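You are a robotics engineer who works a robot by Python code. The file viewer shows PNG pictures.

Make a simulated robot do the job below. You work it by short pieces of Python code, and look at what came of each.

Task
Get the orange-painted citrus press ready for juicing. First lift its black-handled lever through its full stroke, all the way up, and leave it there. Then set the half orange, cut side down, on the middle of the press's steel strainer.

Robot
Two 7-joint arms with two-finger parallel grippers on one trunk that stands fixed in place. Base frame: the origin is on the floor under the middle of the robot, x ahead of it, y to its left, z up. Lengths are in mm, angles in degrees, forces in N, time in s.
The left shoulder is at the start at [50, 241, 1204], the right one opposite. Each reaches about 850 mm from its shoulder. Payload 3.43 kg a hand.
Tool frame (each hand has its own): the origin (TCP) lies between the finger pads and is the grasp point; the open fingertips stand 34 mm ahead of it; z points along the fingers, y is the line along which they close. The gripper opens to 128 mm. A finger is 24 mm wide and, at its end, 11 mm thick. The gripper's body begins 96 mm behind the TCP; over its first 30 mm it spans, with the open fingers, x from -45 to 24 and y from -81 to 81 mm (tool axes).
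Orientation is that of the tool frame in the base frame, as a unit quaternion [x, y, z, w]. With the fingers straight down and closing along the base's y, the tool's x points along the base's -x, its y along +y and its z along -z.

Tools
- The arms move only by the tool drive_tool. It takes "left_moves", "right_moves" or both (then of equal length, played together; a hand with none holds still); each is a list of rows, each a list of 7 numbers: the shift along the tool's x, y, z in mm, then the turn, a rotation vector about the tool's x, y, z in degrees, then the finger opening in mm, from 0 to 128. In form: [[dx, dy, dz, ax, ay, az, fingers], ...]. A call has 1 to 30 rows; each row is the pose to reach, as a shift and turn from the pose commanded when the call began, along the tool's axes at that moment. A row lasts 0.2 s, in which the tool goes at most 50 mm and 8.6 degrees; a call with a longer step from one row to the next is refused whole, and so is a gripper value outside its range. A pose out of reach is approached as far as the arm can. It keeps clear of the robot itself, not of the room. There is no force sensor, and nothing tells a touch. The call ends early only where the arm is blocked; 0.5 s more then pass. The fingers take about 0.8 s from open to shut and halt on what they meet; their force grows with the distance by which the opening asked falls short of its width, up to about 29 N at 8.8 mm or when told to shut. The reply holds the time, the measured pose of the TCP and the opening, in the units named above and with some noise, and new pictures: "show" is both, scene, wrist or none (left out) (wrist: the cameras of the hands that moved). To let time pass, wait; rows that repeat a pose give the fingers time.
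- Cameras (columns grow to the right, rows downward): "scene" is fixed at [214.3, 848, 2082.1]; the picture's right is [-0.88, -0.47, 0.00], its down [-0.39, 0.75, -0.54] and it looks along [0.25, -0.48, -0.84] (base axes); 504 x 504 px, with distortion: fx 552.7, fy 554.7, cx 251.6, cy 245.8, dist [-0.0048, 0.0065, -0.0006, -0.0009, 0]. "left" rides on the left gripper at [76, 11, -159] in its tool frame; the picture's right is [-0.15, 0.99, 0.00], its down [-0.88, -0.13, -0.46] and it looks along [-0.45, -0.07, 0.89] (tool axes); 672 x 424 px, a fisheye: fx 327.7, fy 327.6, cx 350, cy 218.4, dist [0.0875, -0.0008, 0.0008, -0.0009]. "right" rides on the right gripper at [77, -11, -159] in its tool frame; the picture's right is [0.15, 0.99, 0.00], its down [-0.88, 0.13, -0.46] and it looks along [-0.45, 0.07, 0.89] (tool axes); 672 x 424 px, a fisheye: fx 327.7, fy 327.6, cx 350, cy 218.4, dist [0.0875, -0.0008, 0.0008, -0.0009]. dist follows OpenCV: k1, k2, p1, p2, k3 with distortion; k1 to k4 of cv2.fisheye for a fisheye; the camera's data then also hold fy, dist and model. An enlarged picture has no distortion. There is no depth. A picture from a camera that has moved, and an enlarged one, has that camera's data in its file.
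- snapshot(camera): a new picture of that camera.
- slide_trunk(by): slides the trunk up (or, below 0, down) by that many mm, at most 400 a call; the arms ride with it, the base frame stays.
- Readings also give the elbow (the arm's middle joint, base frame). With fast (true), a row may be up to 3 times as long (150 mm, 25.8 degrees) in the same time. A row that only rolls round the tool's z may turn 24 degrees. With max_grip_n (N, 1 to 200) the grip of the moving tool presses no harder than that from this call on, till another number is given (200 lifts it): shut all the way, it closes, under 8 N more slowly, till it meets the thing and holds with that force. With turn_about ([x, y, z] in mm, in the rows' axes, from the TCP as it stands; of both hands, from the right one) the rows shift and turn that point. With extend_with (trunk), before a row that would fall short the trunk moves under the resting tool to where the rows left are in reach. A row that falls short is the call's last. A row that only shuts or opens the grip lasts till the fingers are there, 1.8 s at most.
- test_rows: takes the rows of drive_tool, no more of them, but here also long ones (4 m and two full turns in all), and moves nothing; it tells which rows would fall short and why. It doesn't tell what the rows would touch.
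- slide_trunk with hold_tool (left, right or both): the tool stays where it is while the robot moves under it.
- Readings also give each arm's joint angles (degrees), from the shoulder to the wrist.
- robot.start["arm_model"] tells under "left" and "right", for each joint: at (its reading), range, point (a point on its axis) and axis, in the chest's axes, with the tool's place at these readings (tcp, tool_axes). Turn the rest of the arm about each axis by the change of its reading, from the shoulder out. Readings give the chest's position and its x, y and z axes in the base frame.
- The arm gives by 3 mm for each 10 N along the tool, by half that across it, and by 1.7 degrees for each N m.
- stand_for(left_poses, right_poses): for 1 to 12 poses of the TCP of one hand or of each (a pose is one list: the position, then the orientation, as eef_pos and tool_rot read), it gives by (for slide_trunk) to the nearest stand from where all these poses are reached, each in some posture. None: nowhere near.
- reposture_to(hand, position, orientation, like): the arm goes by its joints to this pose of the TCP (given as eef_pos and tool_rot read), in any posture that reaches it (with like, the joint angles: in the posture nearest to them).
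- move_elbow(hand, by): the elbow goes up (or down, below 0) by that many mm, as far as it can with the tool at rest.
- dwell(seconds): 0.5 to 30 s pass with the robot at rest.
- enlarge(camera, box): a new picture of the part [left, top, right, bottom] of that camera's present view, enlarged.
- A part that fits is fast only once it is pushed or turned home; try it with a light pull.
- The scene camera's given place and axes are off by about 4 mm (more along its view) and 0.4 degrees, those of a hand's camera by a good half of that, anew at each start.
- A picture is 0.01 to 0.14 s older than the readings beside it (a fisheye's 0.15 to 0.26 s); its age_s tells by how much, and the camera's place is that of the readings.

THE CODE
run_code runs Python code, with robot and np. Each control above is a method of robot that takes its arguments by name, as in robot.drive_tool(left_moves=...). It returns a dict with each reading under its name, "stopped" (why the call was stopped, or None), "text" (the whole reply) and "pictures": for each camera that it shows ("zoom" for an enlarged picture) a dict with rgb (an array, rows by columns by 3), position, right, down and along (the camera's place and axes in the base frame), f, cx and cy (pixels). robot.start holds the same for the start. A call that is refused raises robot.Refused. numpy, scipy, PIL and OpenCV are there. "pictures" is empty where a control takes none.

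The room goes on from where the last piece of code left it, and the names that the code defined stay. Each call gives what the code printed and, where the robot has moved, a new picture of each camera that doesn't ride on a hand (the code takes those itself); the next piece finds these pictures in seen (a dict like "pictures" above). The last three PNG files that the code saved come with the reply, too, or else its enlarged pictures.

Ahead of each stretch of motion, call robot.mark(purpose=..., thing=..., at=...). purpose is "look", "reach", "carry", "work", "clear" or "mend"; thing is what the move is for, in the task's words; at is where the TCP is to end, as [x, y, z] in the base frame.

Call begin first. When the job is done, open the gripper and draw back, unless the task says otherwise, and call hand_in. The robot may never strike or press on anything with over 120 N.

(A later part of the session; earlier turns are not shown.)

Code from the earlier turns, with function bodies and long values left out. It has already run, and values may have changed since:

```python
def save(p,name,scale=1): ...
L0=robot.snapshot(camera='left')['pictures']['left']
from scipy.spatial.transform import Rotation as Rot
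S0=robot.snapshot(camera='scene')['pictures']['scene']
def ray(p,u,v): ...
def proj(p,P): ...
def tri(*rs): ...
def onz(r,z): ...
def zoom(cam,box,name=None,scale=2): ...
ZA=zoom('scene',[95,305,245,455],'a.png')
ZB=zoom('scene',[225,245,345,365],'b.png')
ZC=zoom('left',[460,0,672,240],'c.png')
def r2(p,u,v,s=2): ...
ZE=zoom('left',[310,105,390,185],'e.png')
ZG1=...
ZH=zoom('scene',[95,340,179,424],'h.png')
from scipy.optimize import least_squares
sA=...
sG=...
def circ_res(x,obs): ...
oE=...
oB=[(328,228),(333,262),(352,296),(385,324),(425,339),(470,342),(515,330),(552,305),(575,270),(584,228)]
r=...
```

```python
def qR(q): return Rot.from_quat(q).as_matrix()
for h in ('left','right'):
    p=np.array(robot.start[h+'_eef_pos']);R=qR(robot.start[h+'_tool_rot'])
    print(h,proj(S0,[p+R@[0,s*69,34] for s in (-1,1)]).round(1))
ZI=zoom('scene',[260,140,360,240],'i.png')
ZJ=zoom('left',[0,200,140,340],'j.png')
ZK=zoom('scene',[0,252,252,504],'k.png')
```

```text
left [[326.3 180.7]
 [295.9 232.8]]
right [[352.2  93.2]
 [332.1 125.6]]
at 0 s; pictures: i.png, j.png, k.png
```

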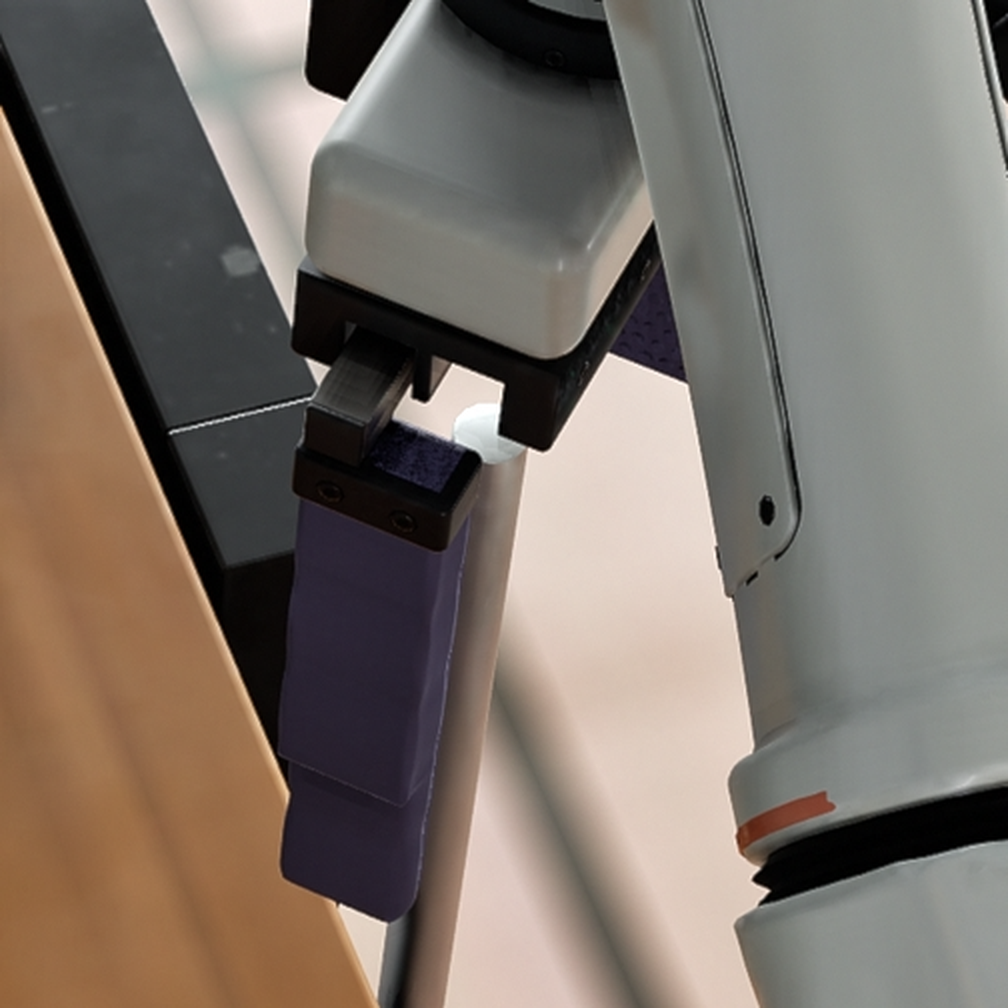

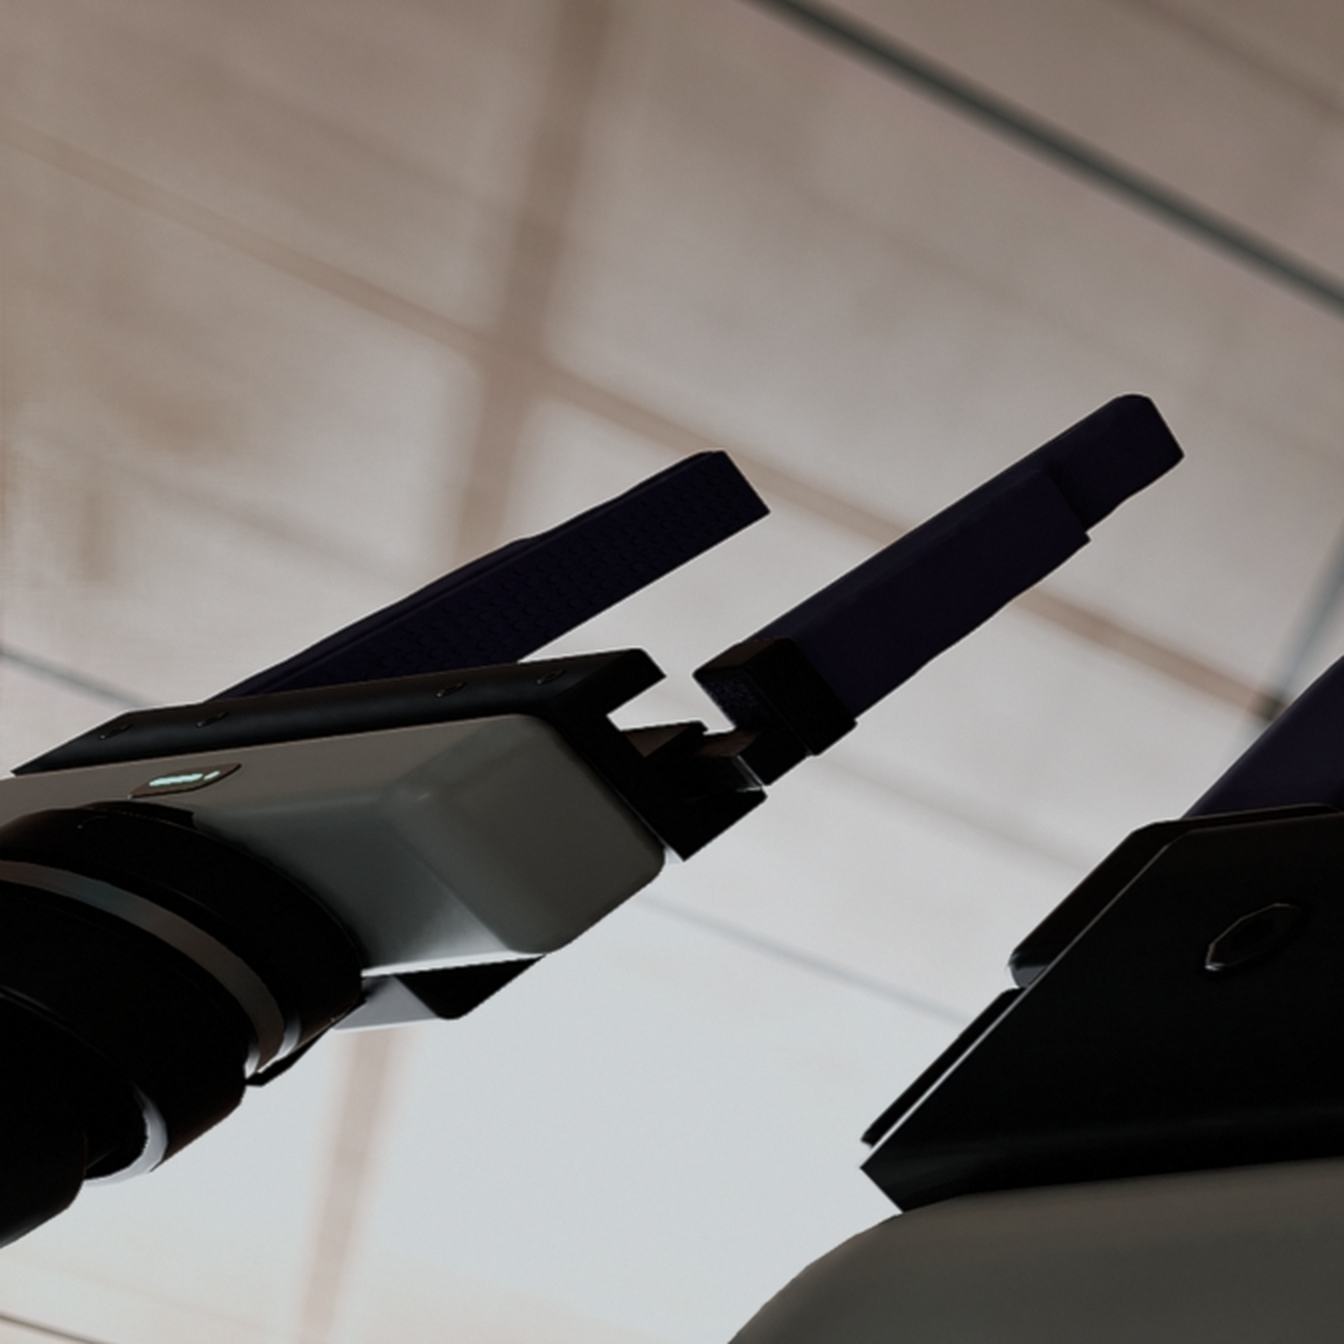

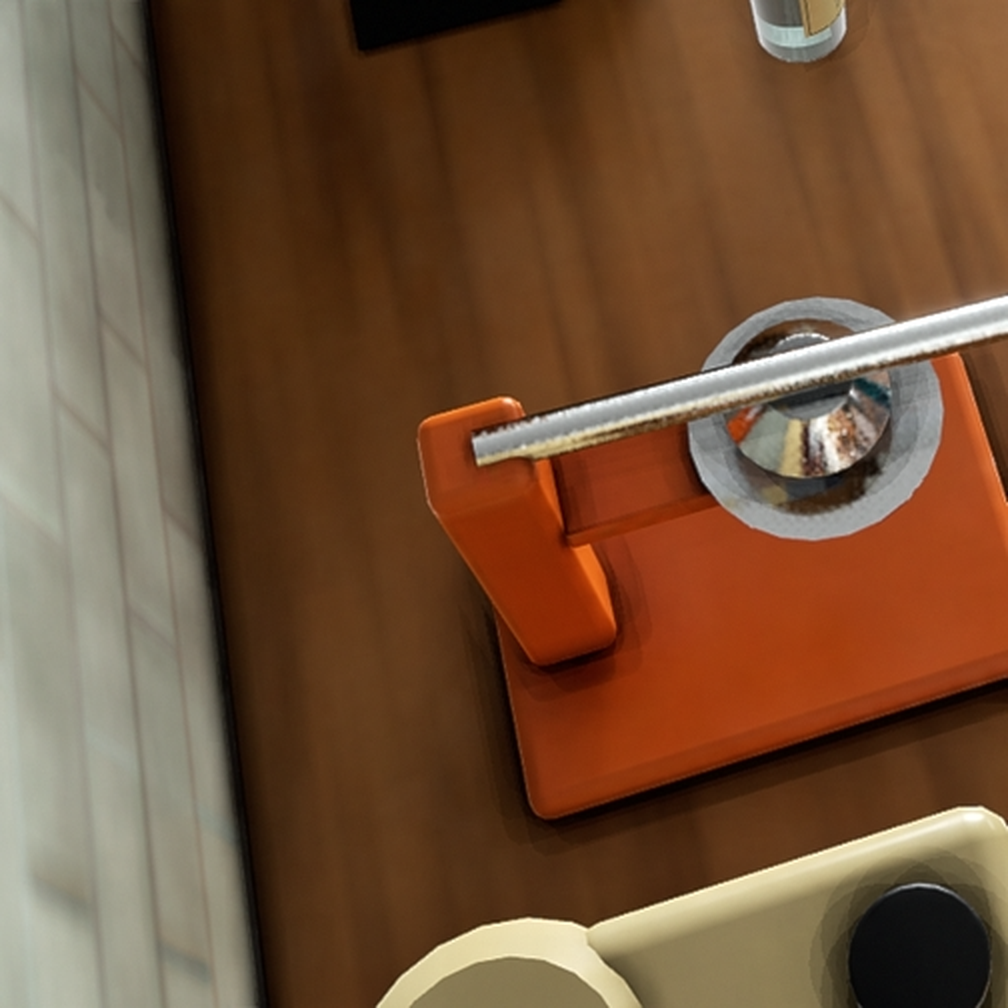

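```python
ZM=zoom('left',[210,160,290,240],'m.png')
ZN=zoom('left',[420,135,500,215],'n.png')
pl=np.array(robot.start['left_eef_pos']);Rl=qR(robot.start['left_tool_rot'])
pr=np.array(robot.start['right_eef_pos']);Rr=qR(robot.start['right_tool_rot'])
print('M',(proj(ZM,[pl+Rl@[s*12,-64,34] for s in (1,-1)])*2).round())
print('N',(proj(ZN,[pl+Rl@[s*12,64,34] for s in (1,-1)])*2).round())
print('J',(proj(ZJ,[pr+Rr@[s*12,t*64,34] for t in (-1,1) for s in (1,-1)])*2).round())
print('I',(proj(ZI,[pl+Rl@[s*12,t,34] for t in (64,75) for s in (-1,1)])*2).round())
print('wall',onz(r2(ZK,150,10),927),onz(r2(ZK,265,1000),927))
print('edge',onz(r2(ZB,625,0),927),onz(r2(ZB,1006,905),927))
ZO=zoom('scene',[280,320,400,440],'o.png')
```

```text
M [[695. 440.]
 [854. 956.]]
N [[484. 418.]
 [485. 965.]]
J [[ 734.  437.]
 [ 783.  501.]
 [1120.  386.]
 [1161.  452.]]
I [[314. 888.]
 [433. 939.]
 [288. 932.]
 [408. 984.]]
wall [1011.9  463.7  927. ] [600.8 876.  927. ]
edge [454.7 138.7 927. ] [245.9 347.8 927. ]
at 0 s; pictures: m.png, n.png, o.png
```

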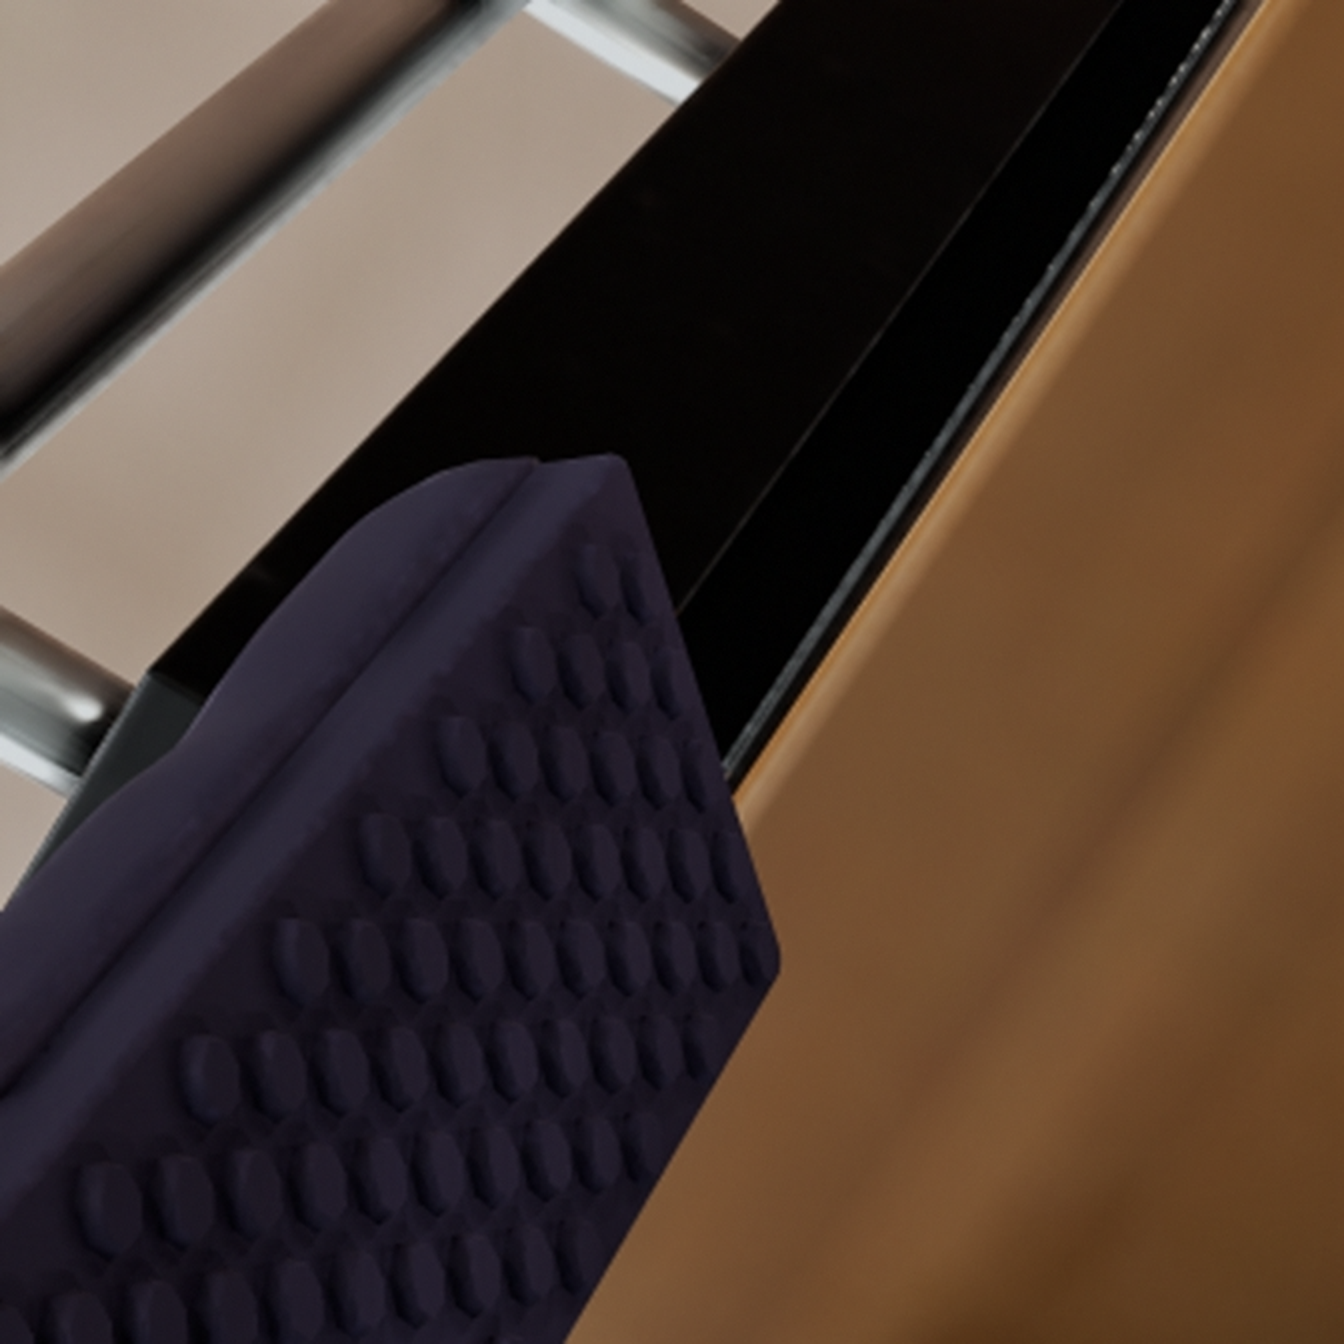

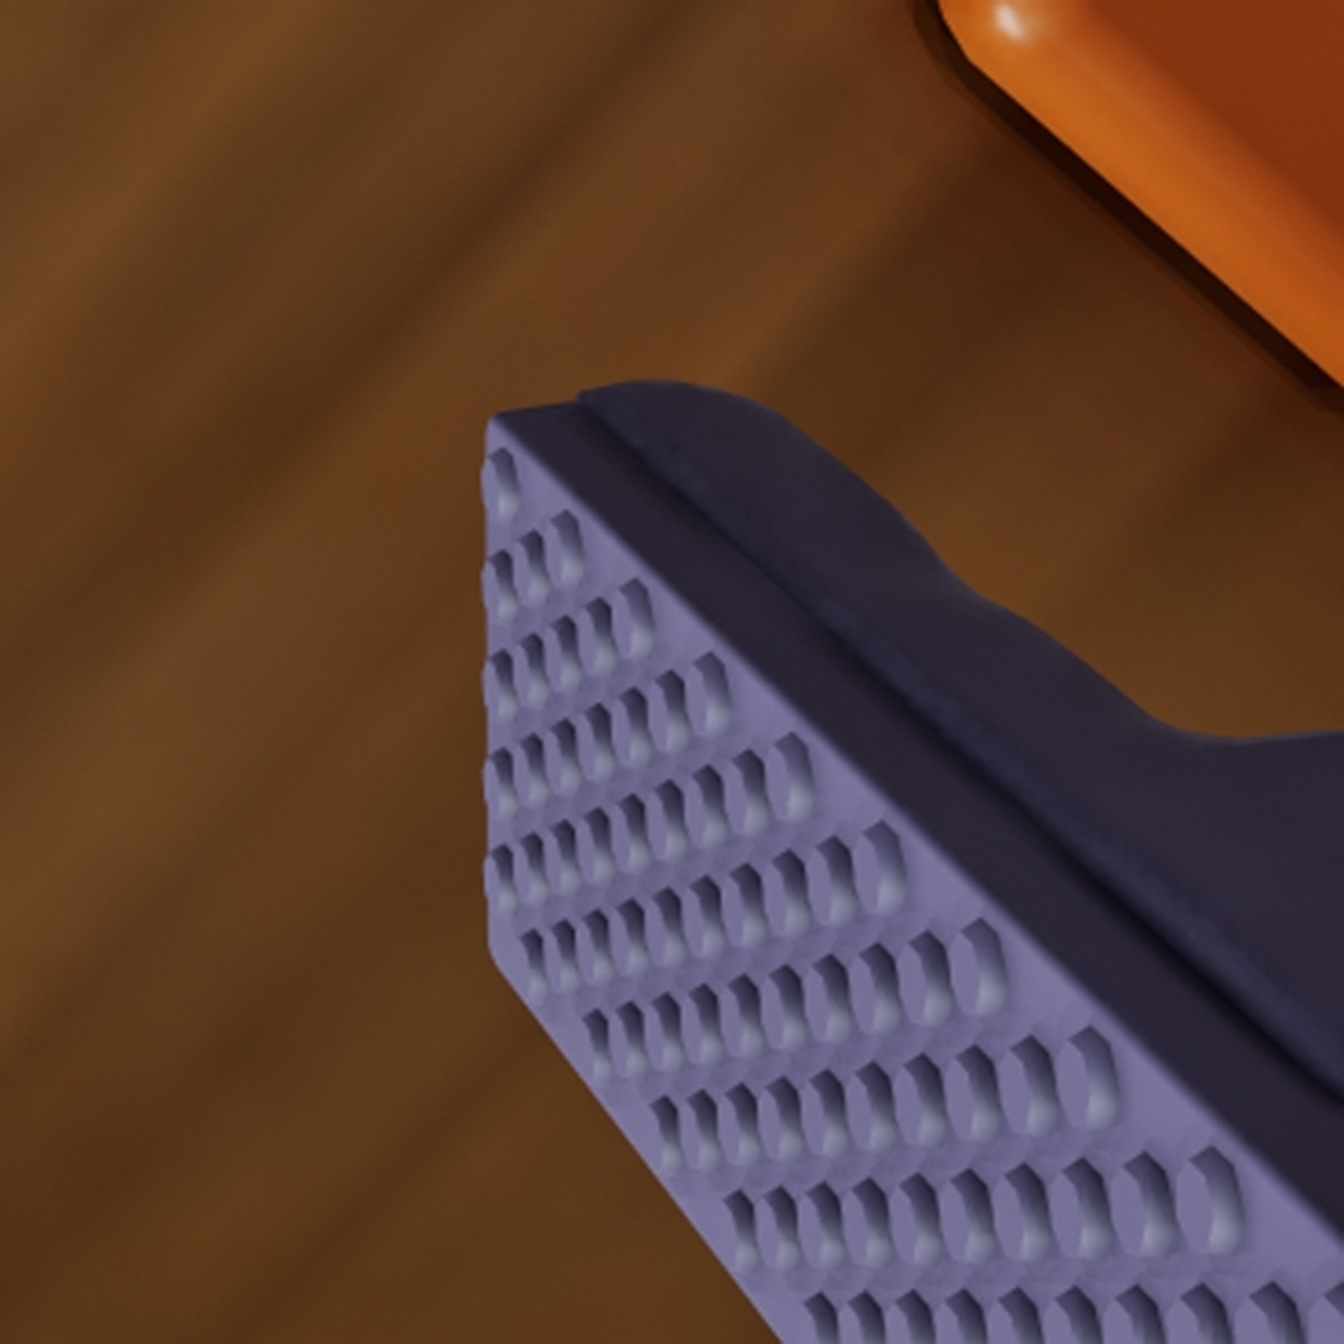

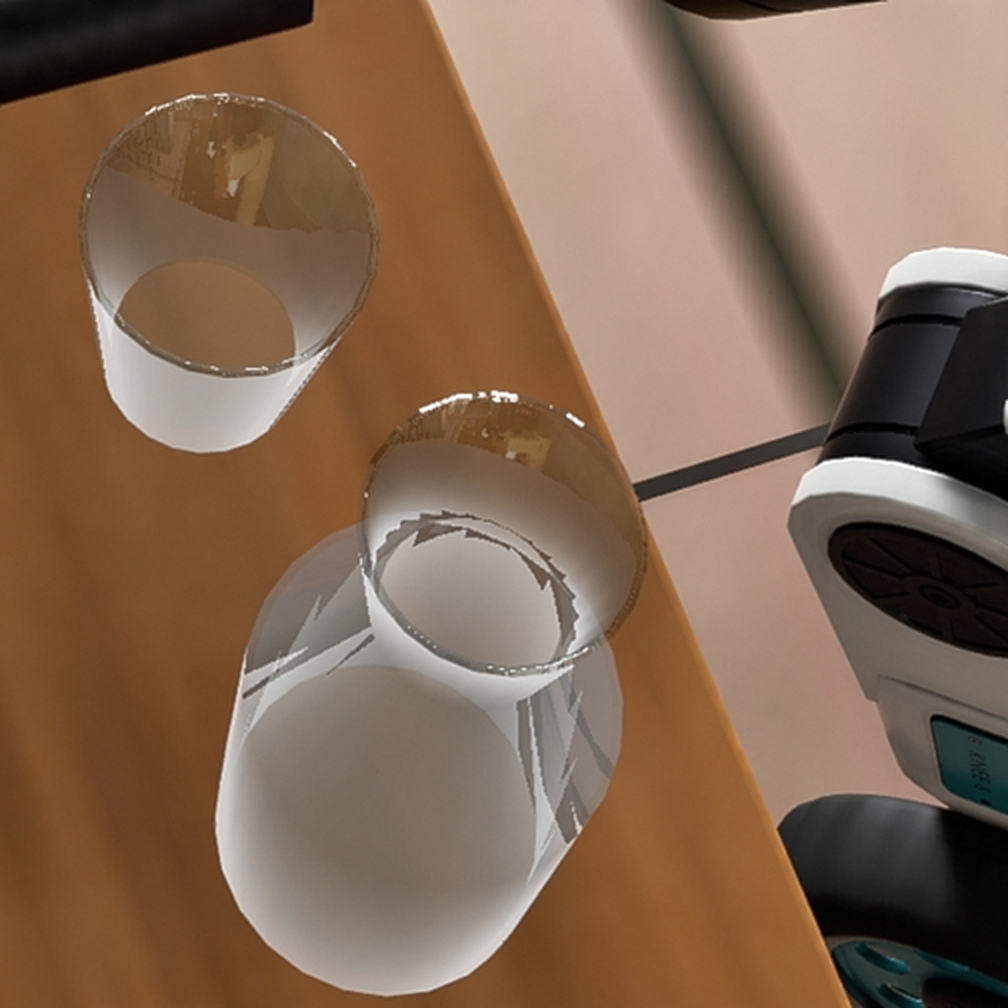

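```python
def corr(p,c):
    # c: 6 numbers in camera axes (shift mm, turn deg)
    B=np.stack([p['right'],p['down'],p['along']],1)
    U,_,Vt=np.linalg.svd(B);B=U@Vt
    B2=B@Rot.from_rotvec(np.radians(c[3:])).as_matrix()
    q=dict(p);q['position']=np.array(p['position'])+B@c[:3];q['right'],q['down'],q['along']=B2.T
    return q
def perp(r,P):
    o,d=r;v=P-o;return v-d*(v@d)
def model(x):
    cs,cl=x[:6],x[6:12]
    S=lambda p:corr(p,cs);L=lambda p:corr(p,cl)
    res=[cs[:3]/[3,3,6],cs[3:]/0.3,cl[:3]/[1.6,1.6,3],cl[3:]/0.2]
    hw,gap,tz=x[12:15]; res.append([(hw-12)/.5,(gap-64.3)/.7,(tz-34)/.7])
    for p,uv,pt in ((ZM,(622,455),[hw,-gap,tz]),(ZM,(781,965),[-hw,-gap,tz]),(ZN,(490,415),[hw,gap,tz]),(ZN,(491,955),[-hw,gap,tz])):
        res.append(perp(r2(L(p),*uv),pl+Rl@pt)/0.3)
    for uv,pt in (((723,450),[hw,-gap,tz]),((771,512),[-hw,-gap,tz])):
        res.append(perp(r2(L(ZJ),*uv),pr+Rr@pt)/2.5)
    res.append(perp(r2(S(ZI),342,900),pl+Rl@[0,69,33])/1.5)
    st=x[15:19];og=x[19:23]
    res.append(np.array(circ_res(st,[(S(ZA),sA),(L(ZG1),sG)]))/1.0)
    res.append(np.array(circ_res(og,[(S(ZB),oB),(L(ZE),oE)]))/1.0)
    He,Hs,Hh=x[23:26],x[26:29],x[29:32]
    for P,a,b,s in ((He,(ZB,757,587),(ZC,400,396),.7),(Hs,(ZB,311,704),(ZC,708,729),.7),(Hh,(ZH,285,297),(ZG1,1150,775),2)):
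        res.append(perp(r2(S(a[0]),*a[1:]),P)/s);res.append(perp(r2(L(b[0]),*b[1:]),P)/s)
    return np.concatenate([np.ravel(r) for r in res])
x0=np.r_[np.zeros(12),12,64,34,461,559,1125,58,460,235,930,37,313,410,1170,384,482,1175,562,661,1194]
r=least_squares(model,x0);x=r.x
np.set_printoptions(suppress=True,precision=2,linewidth=150)
print('cs',x[:6],'cl',x[6:12],x[12:15]);print('strainer',x[15:19],'orange',x[19:23]);print(x[23:].reshape(3,3),r.cost)
cov=np.linalg.inv(r.jac.T@r.jac);print(np.sqrt(np.diag(cov))[15:])
cs,cl=x[:6].copy(),x[6:12].copy()
S=lambda p:corr(p,cs);L=lambda p:corr(p,cl)
zt=x[21]
cb=onz(r2(S(ZO),378,835),zt);print('carafe base',cb)
for z in (1100,1125,1150,1175): print(onz(r2(S(ZO),505,535),z))
print('handle dia',np.linalg.norm(onz(r2(S(ZB),738,522),1170)-onz(r2(S(ZB),776,651),1170)))
bb=onz(ray(S(S0),200,256),zt);print('bottle',bb,[onz(ray(S(S0),193.5,209),z) for z in (1080,1110,1140)])
```

```text
cs [ 1.22  1.85  4.06 -0.23  0.08 -0.26] cl [1.14 0.22 1.11 0.1  0.06 0.17] [11.8  65.25 33.84]
strainer [ 459.1   561.34 1123.32   57.81] orange [458.61 237.6  928.29  36.93]
[[ 310.96  413.03 1166.71]
 [ 381.91  484.87 1172.93]
 [ 559.3   662.28 1193.04]] 10.543605530775986
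[1.16 1.79 2.34 0.37 1.42 0.82 4.45 0.35 0.9  1.22 2.28 0.94 1.5  2.19 2.38 2.92 3.21]
carafe base [220.2 504.4 928.3]
[ 221.  484. 1100.]
[ 220.8  493.3 1125. ]
[ 220.6  502.6 1150. ]
[ 220.4  511.9 1175. ]
handle dia 30.9593281580851
bottle [648.  288.6 928.3] [array([ 666.1,  264.3, 1080. ]), array([ 652.5,  281.8, 1110. ]), array([ 638.9,  299.3, 1140. ])]
at 0 s; pictures: none, as the robot has not moved
```

```python
from scipy.spatial.transform import Slerp
U=np.array([1,1,0])/2**.5;V=np.array([-1,1,0])/2**.5;Z=np.array([0,0,1.])
H=np.array([558.3,660.6,1188.])
def ev(th): th=np.radians(th);return -np.cos(th)*U+np.sin(th)*Z
def tv(th): th=np.radians(th);return np.sin(th)*U+np.cos(th)*Z
def lever_pose(th,al,ps,r=295,dz=0):
    a,p=np.radians([al,ps]);e,t=ev(th),tv(th)
    z=-np.cos(a)*e+np.sin(a)*(np.sin(p)*V-np.cos(p)*t);y=np.cos(p)*V+np.sin(p)*t
    return H+r*e+dz*z,np.stack([np.cross(y,z),y,z],1)
cmd=[pl.copy(),Rl.copy()]
def rows_of(poses,base=None):
    p0,R0_=base or cmd
    return [[*map(float,R0_.T@(p-p0)),*map(float,np.degrees(Rot.from_matrix(R0_.T@R).as_rotvec())),float(g)] for p,R,g in poses]
def steps(poses,base=None):
    p0,R0_=base or cmd;o=[]
    for p,R,g in poses:
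        o.append((round(np.linalg.norm(p-p0),1),round(np.degrees(Rot.from_matrix(R0_.T@R).magnitude()),1)));p0,R0_=p,R
    return [(float(a),float(b)) for a,b in o]
AM=robot.start['arm_model']['left']
def fk(q,chest=np.array([-0.7,0.9,1203.9])):
    R=np.eye(3);t=np.zeros(3);pts=[]
    for i in range(7):
        a=np.array(AM['axis'][i]);a=a/np.linalg.norm(a);c=np.array(AM['point'][i]);pts.append(R@c+t+chest)
        Ri=Rot.from_rotvec(a*np.radians(q[i]-AM['at'][i])).as_matrix()
        t=t+R@(c-Ri@c);R=R@Ri
    return R@np.array(AM['tcp'])+t+chest,R@np.array(AM['tool_axes']).T,pts
lo,hi=np.array(AM['range']).T
def ik(p,R,q0,chest=np.array([-0.7,0.9,1203.9])):
    def f(q):
        a,B,_=fk(q,chest)
        return np.r_[(a-p),np.degrees(Rot.from_matrix(B.T@R).as_rotvec())*3,(q-q0)*0.01,((q-(lo+hi)/2)/((hi-lo)/2))**5*0.5]
    r=least_squares(f,np.clip(q0,lo+.1,hi-.1),bounds=(lo,hi));return r.x,np.linalg.norm(r.fun[:6])
def interp(a,b,n,g0,g1):
    sl=Slerp([0,1],Rot.from_matrix([a[1],b[1]]))
    return [(a[0]+(b[0]-a[0])*s,sl(s).as_matrix(),g0+(g1-g0)*s) for s in np.arange(1,n+1)/n]
def sched(th,a0=55,p0=60,a1=88,p1=146):
    s=(th+3.5)/88.5
    return a0+(a1-a0)*s*s if s<1 else a1+(th-85)*.75, p0+(p1-p0)*(1-(1-min(s,1))**1.5)
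for a0,p0 in ((55,60),(50,55),(45,65)):
    pre=lever_pose(-3.5,a0,p0,dz=-70)
    path=interp(cmd,pre,5,128,70)+[(*lever_pose(th,*sched(th,a0,p0)),30) for th in [-3.5]+list(range(5,106,10))]
    q=np.array(AM['at']);print(a0,p0)
    for p,R,g in path:
        q,e=ik(p,R,q);print(p.round(),R[:,2].round(2),q.round(),round(e,1),fk(q)[2][3].round())
    print(robot.test_rows(left_moves=rows_of(path))['text'])
```

```text
55 60
[ 396.  271. 1260.] [ 0.03  0.24 -0.97] [ 147.   40. -113.   94.  -58.  112. -129.] 0.0 [ 193.  428. 1408.]
[ 386.  301. 1244.] [ 0.03  0.46 -0.89] [ 153.   37. -124.  102.  -63.  111. -124.] 0.0 [ 178.  414. 1428.]
[ 376.  330. 1228.] [ 0.01  0.66 -0.75] [ 155.   33. -132.  109.  -68.  111. -118.] 0.0 [ 174.  397. 1442.]
[ 366.  359. 1212.] [-0.03  0.82 -0.58] [ 155.   28. -140.  115.  -73.  112. -109.] 0.0 [ 182.  376. 1450.]
[ 356.  388. 1196.] [-0.08  0.92 -0.37] [ 151.   24. -147.  119.  -78.  114.  -99.] 0.0 [ 205.  357. 1447.]
[ 350.  452. 1170.] [-0.08  0.92 -0.37] [ 150.   41. -147.  123.  -92.  115. -103.] 25.3 [ 186.  436. 1404.]
[ 350.  453. 1214.] [-0.17  0.94 -0.3 ] [ 155.   37. -147.  120.  -88.  115. -122.] 46.8 [ 172.  419. 1428.]
[ 357.  459. 1264.] [-0.22  0.95 -0.21] [ 160.   35. -147.  115.  -91.  115. -147.] 68.7 [ 152.  412. 1443.]
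[ 369.  472. 1313.] [-0.23  0.97 -0.11] [ 163.   35. -147.  110.  -98.  115. -172.] 79.5 [ 140.  413. 1447.]
[ 387.  490. 1357.] [-0.19  0.98 -0.04] [ 162.   34. -147.  109. -104.  115. -172.] 105.9 [ 145.  406. 1450.]
[ 411.  513. 1397.] [-0.12  0.99  0.02] [ 160.   34. -147.  105. -112.  115. -172.] 147.6 [ 157.  406. 1444.]
[ 439.  541. 1430.] [-0.03  1.    0.05] [ 155.   35. -147.  100. -122.  115. -172.] 190.1 [ 176.  412. 1431.]
[ 470.  572. 1455.] [0.06 1.   0.06] [ 148.   37. -147.   93. -135.  115. -172.] 228.5 [ 199.  418. 1411.]
[ 504.  607. 1473.] [0.14 0.99 0.05] [ 138.   40. -147.   80. -155.  107. -172.] 260.2 [ 225.  433. 1374.]
[ 540.  642. 1482.] [0.19 0.98 0.04] [ 129.   39. -147.   60. -164.   89. -172.] 274.7 [ 252.  430. 1345.]
[ 576.  679. 1482.] [0.19 0.98 0.02] [ 102.   30. -147.    2. -164.   49. -172.] 279.5 [ 322.  386. 1243.]
[ 612.  715. 1473.] [0.21 0.98 0.01] [ 102.   32. -147.    2. -164.   36. -172.] 280.4 [ 314.  399. 1245.]
left hand would fall short: row 6, 7, 8, 9, 10, 11, 12, 13, 14, 15, 16, 17 (row 6: joint 3, 6 at its end (1 is at the shoulder); short by 59.0 mm and 0.0 degrees; no clear posture reaches the last pose from here; it does with the tool turned by [18.0, -4.0, -24.0] degrees about the base axes; with extend_with the robot looks for a place from which the rows are in reach)
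50 55
[ 394.  272. 1260.] [ 0.05  0.23 -0.97] [ 147.   41. -112.   96.  -59.  112. -128.] 0.0 [ 190.  433. 1405.]
[ 383.  301. 1245.] [ 0.08  0.44 -0.89] [ 153.   39. -122.  104.  -64.  111. -123.] 0.0 [ 172.  425. 1423.]
[ 371.  330. 1229.] [ 0.08  0.64 -0.76] [ 156.   36. -130.  113.  -70.  111. -115.] 0.0 [ 165.  414. 1436.]
[ 360.  359. 1213.] [ 0.07  0.8  -0.6 ] [ 157.   32. -137.  120.  -76.  112. -106.] 0.0 [ 168.  397. 1446.]
[ 348.  388. 1198.] [ 0.03  0.92 -0.4 ] [ 155.   27. -145.  126.  -81.  112.  -95.] 0.0 [ 184.  373. 1451.]
[ 350.  452. 1170.] [ 0.03  0.92 -0.4 ] [ 152.   44. -147.  128.  -96.  115. -100.] 16.5 [ 174.  448. 1400.]
[ 350.  453. 1214.] [-0.07  0.94 -0.35] [ 157.   39. -147.  122.  -91.  115. -120.] 33.9 [ 162.  429. 1425.]
[ 357.  459. 1264.] [-0.15  0.95 -0.27] [ 162.   37. -147.  117.  -92.  115. -146.] 54.3 [ 145.  419. 1441.]
[ 369.  472. 1313.] [-0.17  0.97 -0.18] [ 164.   37. -147.  111.  -98.  115. -172.] 65.8 [ 134.  418. 1445.]
[ 387.  490. 1357.] [-0.15  0.98 -0.11] [ 163.   34. -147.  109. -103.  115. -172.] 95.8 [ 142.  408. 1449.]
[ 411.  513. 1397.] [-0.1   0.99 -0.04] [ 160.   34. -147.  106. -111.  115. -172.] 141.9 [ 154.  408. 1445.]
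[ 439.  541. 1430.] [-0.02  1.   -0.  ] [ 155.   35. -147.  100. -121.  115. -172.] 187.7 [ 173.  412. 1433.]
[ 470.  572. 1455.] [0.06 1.   0.02] [ 149.   37. -147.   94. -134.  115. -172.] 228.2 [ 197.  418. 1413.]
[ 504.  607. 1473.] [0.14 0.99 0.03] [ 139.   40. -147.   81. -154.  107. -172.] 260.6 [ 223.  433. 1377.]
[ 540.  642. 1482.] [0.19 0.98 0.04] [ 129.   39. -147.   60. -164.   89. -172.] 274.7 [ 252.  430. 1345.]
[ 576.  679. 1482.] [0.19 0.98 0.02] [ 102.   30. -147.    2. -164.   49. -172.] 279.5 [ 322.  386. 1243.]
[ 612.  715. 1473.] [0.21 0.98 0.01] [ 102.   32. -147.    2. -164.   36. -172.] 280.4 [ 314.  399. 1245.]
left hand would fall short: row 6, 7, 8, 9, 10, 11, 12, 13, 14, 15, 16, 17 (row 6: joint 3, 6 at its end (1 is at the shoulder); short by 33.0 mm and 0.0 degrees; no clear posture reaches the last pose from here; it does with the tool turned by [18.0, -4.0, -24.0] degrees about the base axes; with extend_with the robot looks for a place from which the rows are in reach)
45 65
[ 394.  271. 1258.] [ 0.05  0.26 -0.97] [ 147.   40. -113.   96.  -59.  112. -129.] 0.0 [ 191.  429. 1408.]
[ 382.  299. 1241.] [ 0.08  0.5  -0.86] [ 153.   37. -123.  106.  -65.  111. -124.] 0.0 [ 175.  416. 1429.]
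[ 370.  328. 1223.] [ 0.09  0.7  -0.7 ] [ 156.   33. -131.  115.  -71.  111. -117.] 0.0 [ 171.  398. 1443.]
[ 358.  356. 1205.] [ 0.09  0.86 -0.5 ] [ 156.   27. -139.  123.  -77.  111. -107.] 0.0 [ 180.  372. 1454.]
[ 346.  385. 1188.] [ 0.06  0.97 -0.26] [ 150.   21. -147.  129.  -83.  114.  -94.] 0.0 [ 210.  345. 1449.]
[ 350.  452. 1170.] [ 0.06  0.97 -0.26] [ 150.   40. -147.  130.  -98.  115. -104.] 34.1 [ 186.  433. 1407.]
[ 350.  453. 1214.] [-0.    0.97 -0.23] [ 157.   38. -147.  127.  -94.  115. -124.] 42.9 [ 164.  423. 1429.]
[ 357.  459. 1264.] [-0.05  0.98 -0.19] [ 163.   37. -147.  121.  -95.  115. -151.] 53.6 [ 140.  421. 1441.]
[ 369.  472. 1313.] [-0.07  0.99 -0.15] [ 165.   37. -147.  115. -100.  115. -172.] 60.0 [ 130.  420. 1446.]
[ 387.  490. 1357.] [-0.06  0.99 -0.1 ] [ 164.   35. -147.  113. -104.  115. -172.] 94.8 [ 138.  410. 1450.]
[ 411.  513. 1397.] [-0.03  1.   -0.06] [ 161.   35. -147.  108. -112.  115. -172.] 142.5 [ 151.  409. 1445.]
[ 439.  541. 1430.] [ 0.03  1.   -0.03] [ 156.   35. -147.  102. -121.  115. -172.] 188.7 [ 170.  413. 1434.]
[ 470.  572. 1455.] [ 0.09  1.   -0.01] [ 149.   37. -147.   95. -133.  115. -172.] 229.1 [ 194.  419. 1414.]
[ 504.  607. 1473.] [0.15 0.99 0.02] [ 139.   40. -147.   82. -153.  107. -172.] 261.2 [ 221.  433. 1378.]
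[ 540.  642. 1482.] [0.19 0.98 0.04] [ 129.   39. -147.   60. -164.   89. -172.] 274.7 [ 252.  430. 1345.]
[ 576.  679. 1482.] [0.19 0.98 0.02] [ 102.   30. -147.    2. -164.   49. -172.] 279.5 [ 322.  386. 1243.]
[ 612.  715. 1473.] [0.21 0.98 0.01] [ 102.   32. -147.    2. -164.   36. -172.] 280.4 [ 314.  399. 1245.]
left hand would fall short: row 6, 7, 8, 9, 10, 11, 12, 13, 14, 15, 16, 17 (row 6: joint 3, 6 at its end (1 is at the shoulder); short by 62.0 mm and 0.0 degrees; no clear posture reaches the last pose from here; it does with the tool turned by [18.0, -4.0, -24.0] degrees about the base axes; with extend_with the robot looks for a place from which the rows are in reach)
at 0 s; pictures: scene
```

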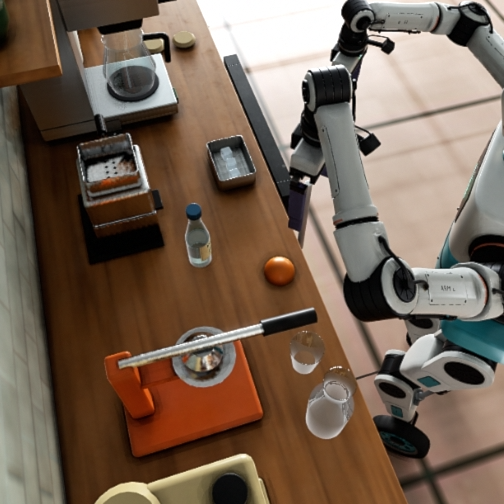

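```python
def sched(th,a0,p0,a1,p1):
    s=(th+3.5)/88.5
    return a0+(a1-a0)*min(s,1)+max(th-85,0)*.6, p0+(p1-p0)*s
for par in ((65,-52,85,-140),(75,-52,80,-140),(55,-52,80,-135)):
    pre=lever_pose(-3.5,*par[:2],r=290,dz=-70)
    path=interp(cmd,pre,4,128,70)+[(*lever_pose(th,*sched(th,*par),r=290),30) for th in [-3.5]+list(range(5,106,10))]
    q=np.array(AM['at']);print(par)
    for p,R,g in path:
        q,e=ik(p,R,q);print(p.round(),R[:,2].round(2),q.round(),round(e,1),fk(q)[2][3].round())
    print(robot.test_rows(left_moves=rows_of(path))['text'])
ZP=zoom('left',[590,0,672,330],'p.png',1)
ZQ=zoom('scene',[60,400,300,504],'q.png',1)
```

```text
(65, -52, 85, -140)
[ 378.  299. 1259.] [ 0.22 -0.14 -0.97] [ 142.   64.  -98.  104.  -59.  106. -120.] 0.0 [ 147.  511. 1325.]
[ 351.  356. 1242.] [ 0.44 -0.23 -0.87] [ 142.   85.  -91.  117.  -66.  102. -114.] 0.0 [  78.  549. 1240.]
[ 323.  412. 1225.] [ 0.65 -0.24 -0.72] [ 138.  106.  -82.  125.  -70.   97. -113.] 0.0 [   2.  545. 1155.]
[ 296.  469. 1207.] [ 0.83 -0.18 -0.53] [ 137.  126.  -79.  128.  -73.   88. -117.] 0.0 [ -67.  504. 1083.]
[ 354.  456. 1170.] [ 0.83 -0.18 -0.53] [ 132.  124.  -91.  130.  -81.   73. -116.] 0.0 [ -68.  509. 1098.]
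[ 354.  456. 1213.] [ 0.81 -0.32 -0.49] [ 132.  119.  -86.  121.  -70.   76. -111.] 0.0 [ -51.  523. 1116.]
[ 360.  463. 1263.] [ 0.81 -0.44 -0.39] [ 131.  114.  -83.  111.  -60.   76. -104.] 0.0 [ -32.  534. 1136.]
[ 372.  475. 1311.] [ 0.82 -0.5  -0.28] [130. 109. -81. 103. -53.  74. -95.] 0.0 [ -16.  542. 1154.]
[ 390.  493. 1354.] [ 0.84 -0.51 -0.16] [129. 105. -80.  95. -49.  70. -86.] 0.0 [   0.  547. 1169.]
[ 413.  516. 1393.] [ 0.88 -0.47 -0.05] [127. 101. -78.  90. -49.  64. -75.] 0.0 [  16.  550. 1184.]
[ 441.  543. 1426.] [ 0.93 -0.37  0.03] [125.  97. -76.  85. -53.  57. -62.] 0.0 [  33.  552. 1199.]
[ 472.  574. 1451.] [ 0.97 -0.24  0.06] [125.  91. -75.  80. -62.  52. -47.] 0.0 [  56.  552. 1215.]
[ 505.  608. 1468.] [ 1.   -0.08  0.04] [125.  85. -75.  74. -76.  50. -30.] 0.0 [  84.  549. 1235.]
[ 540.  643. 1477.] [ 1.    0.09 -0.02] [127.  77. -76.  65. -90.  51. -14.] 0.0 [ 118.  539. 1262.]
[ 576.  678. 1477.] [ 0.96  0.26 -0.06] [ 127.   69.  -79.   55. -101.   48.   -3.] 0.0 [ 150.  524. 1285.]
[ 611.  714. 1468.] [ 0.9   0.42 -0.12] [ 127.   58.  -83.   38. -110.   46.    4.] 0.0 [ 193.  494. 1315.]
left hand would fall short: row 14 (row 14: the arm is stretched; short by 47.0 mm and 313.0 degrees; another posture of the arm reaches the last pose; with extend_with the robot looks for a place from which the rows are in reach)
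(75, -52, 80, -140)
[ 380.  302. 1259.] [ 0.18 -0.17 -0.97] [ 142.   63.  -99.  102.  -58.  107. -123.] 0.0 [ 149.  510. 1326.]
[ 354.  361. 1243.] [ 0.37 -0.28 -0.88] [ 142.   84.  -93.  111.  -63.  104. -118.] 0.0 [  83.  548. 1245.]
[ 327.  420. 1227.] [ 0.57 -0.34 -0.75] [ 138.  103.  -85.  116.  -66.  100. -119.] 0.0 [  13.  548. 1167.]
[ 301.  479. 1211.] [ 0.75 -0.33 -0.58] [ 135.  120.  -81.  117.  -66.   92. -123.] 0.0 [ -52.  519. 1107.]
[ 354.  456. 1170.] [ 0.75 -0.33 -0.58] [ 130.  120.  -91.  121.  -71.   78. -123.] 0.0 [ -54.  521. 1116.]
[ 354.  456. 1213.] [ 0.74 -0.45 -0.5 ] [ 130.  116.  -87.  114.  -61.   79. -118.] 0.0 [ -42.  529. 1129.]
[ 360.  463. 1263.] [ 0.75 -0.54 -0.38] [ 129.  112.  -85.  105.  -52.   78. -110.] 0.0 [ -27.  537. 1144.]
[ 372.  475. 1311.] [ 0.78 -0.58 -0.25] [ 129.  108.  -82.   99.  -47.   75. -101.] 0.0 [ -14.  543. 1157.]
[ 390.  493. 1354.] [ 0.82 -0.56 -0.12] [127. 105. -80.  93. -44.  69. -91.] 0.0 [  -0.  547. 1170.]
[ 413.  516. 1393.] [ 0.87 -0.49 -0.03] [126. 101. -78.  89. -46.  63. -78.] 0.0 [  14.  550. 1184.]
[ 441.  543. 1426.] [ 0.93 -0.37  0.03] [124.  97. -75.  85. -53.  57. -63.] 0.0 [  33.  552. 1199.]
[ 472.  574. 1451.] [ 0.97 -0.23  0.03] [124.  91. -73.  80. -65.  54. -45.] 0.0 [  58.  552. 1217.]
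[ 505.  608. 1468.] [ 1.   -0.07 -0.01] [126.  83. -73.  73. -79.  55. -28.] 0.0 [  91.  548. 1242.]
[ 540.  643. 1477.] [ 0.99  0.09 -0.11] [129.  73. -75.  61. -93.  58. -15.] 0.0 [ 129.  533. 1276.]
[ 576.  678. 1477.] [ 0.96  0.25 -0.14] [ 129.   65.  -78.   49. -102.   55.   -6.] 0.0 [ 162.  515. 1301.]
[ 611.  714. 1468.] [ 0.89  0.4  -0.21] [ 129.   51.  -81.   26. -107.   51.   -4.] 0.0 [ 209.  472. 1339.]
left hand would fall short: row 14 (row 14: the arm is stretched; short by 47.0 mm and 313.0 degrees; another posture of the arm reaches the last pose; with extend_with the robot looks for a place from which the rows are in reach)
(55, -52, 80, -135)
[ 377.  296. 1258.] [ 0.25 -0.12 -0.96] [ 142.   64.  -98.  107.  -61.  105. -118.] 0.0 [ 145.  512. 1324.]
[ 349.  350. 1239.] [ 0.51 -0.17 -0.85] [ 142.   86.  -90.  122.  -69.  101. -109.] 0.0 [  75.  550. 1237.]
[ 320.  404. 1221.] [ 0.73 -0.14 -0.68] [ 139.  109.  -81.  133.  -76.   95. -107.] 0.0 [  -6.  542. 1146.]
[ 292.  458. 1203.] [ 0.88 -0.03 -0.47] [ 140.  132.  -79.  139.  -82.   85. -110.] 0.0 [ -77.  487. 1061.]
[ 354.  456. 1170.] [ 0.88 -0.03 -0.47] [ 134.  128.  -93.  139.  -94.   70. -107.] 0.0 [ -77.  498. 1082.]
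[ 354.  456. 1213.] [ 0.87 -0.16 -0.47] [ 133.  121.  -86.  129.  -80.   74. -102.] 0.0 [ -57.  517. 1106.]
[ 360.  463. 1263.] [ 0.86 -0.29 -0.42] [132. 114. -81. 118. -70.  76. -95.] 0.0 [ -34.  532. 1132.]
[ 372.  475. 1311.] [ 0.86 -0.38 -0.35] [131. 108. -78. 108. -63.  76. -87.] 0.0 [ -13.  543. 1156.]
[ 390.  493. 1354.] [ 0.87 -0.42 -0.26] [130. 103. -76.  98. -59.  74. -78.] 0.0 [   8.  549. 1176.]
[ 413.  516. 1393.] [ 0.9  -0.41 -0.17] [128.  97. -74.  89. -59.  71. -68.] 0.0 [  29.  552. 1195.]
[ 441.  543. 1426.] [ 0.93 -0.35 -0.1 ] [127.  92. -73.  82. -61.  67. -57.] 0.0 [  51.  553. 1213.]
[ 472.  574. 1451.] [ 0.96 -0.26 -0.06] [127.  86. -72.  74. -67.  64. -46.] 0.0 [  76.  550. 1232.]
[ 505.  608. 1468.] [ 0.99 -0.13 -0.07] [128.  80. -73.  66. -76.  62. -34.] 0.0 [ 104.  544. 1254.]
[ 540.  643. 1477.] [ 0.99  0.01 -0.11] [129.  72. -74.  54. -85.  61. -24.] 0.0 [ 135.  530. 1282.]
[ 576.  678. 1477.] [ 0.98  0.16 -0.14] [130.  63. -77.  42. -93.  56. -16.] 0.0 [ 167.  511. 1307.]
[ 611.  714. 1468.] [ 0.93  0.31 -0.2 ] [131.  46. -79.  11. -95.  52. -21.] 0.1 [ 220.  451. 1357.]
left hand would fall short: row 15 (row 15: the arm is stretched; short by 48.0 mm and 328.0 degrees; another posture of the arm reaches the last pose; with extend_with the robot looks for a place from which the rows are in reach)
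at 0 s; pictures: scene, p.png, q.png
```

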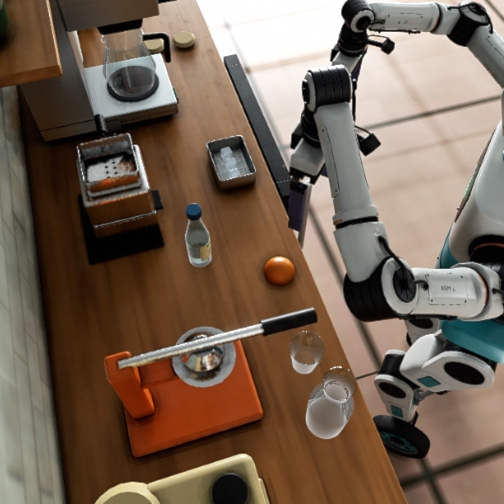

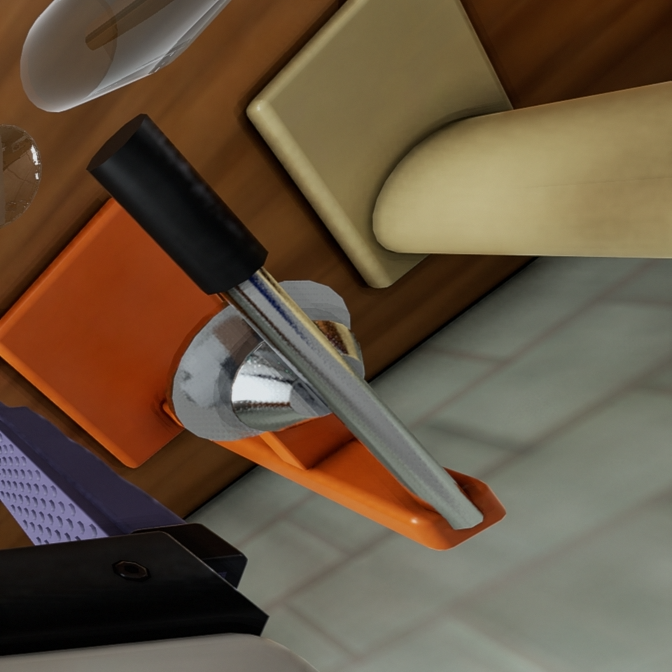

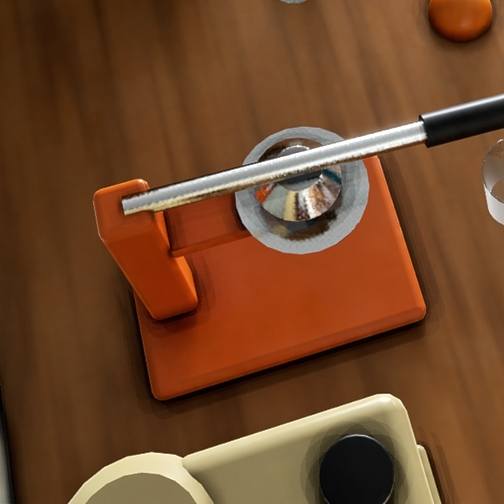

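```python
ZR=zoom('left',[440,0,672,8],'r1.png',2)
print({k:v for k,v in ZR.items() if k!='rgb'})
print((proj(L(ZR),[[220.5,504.4,z] for z in (928,1100,1130,1155,1180)])*2).round())
for z in (1200,1250,1300,1350): P=onz(r2(S(ZQ),140,520,1),z);print(P,P@U,P@V)
P=onz(r2(L(ZP),430,185,1),960);print(P,P@U,P@V)
```

```text
{'position': array([ 329.2,  253. , 1434.6]), 'right': array([0.14, 0.99, 0.  ]), 'down': array([ 0.88, -0.13,  0.46]), 'along': array([ 0.45, -0.07, -0.89]), 'f': 545.4, 'cx': -170.7, 'cy': 821.1, 'age_s': 0.182}
[[ 311.  621.]
 [ 745.  315.]
 [ 887.  215.]
 [1037.  109.]
 [1229.  -26.]]
[ 415.7  842.2 1200. ] 889.469620054558 301.5810421760625
[ 404.2  842.5 1250. ] 881.5500241052687 309.92490219406375
[ 392.7  842.7 1300. ] 873.5597174778608 318.1980515339464
[ 381.2  843.  1350. ] 865.6401215285714 326.5419115519476
[372.2 825.4 960. ] 846.8310811490092 320.46079323374335
at 0 s; pictures: r1.png
```

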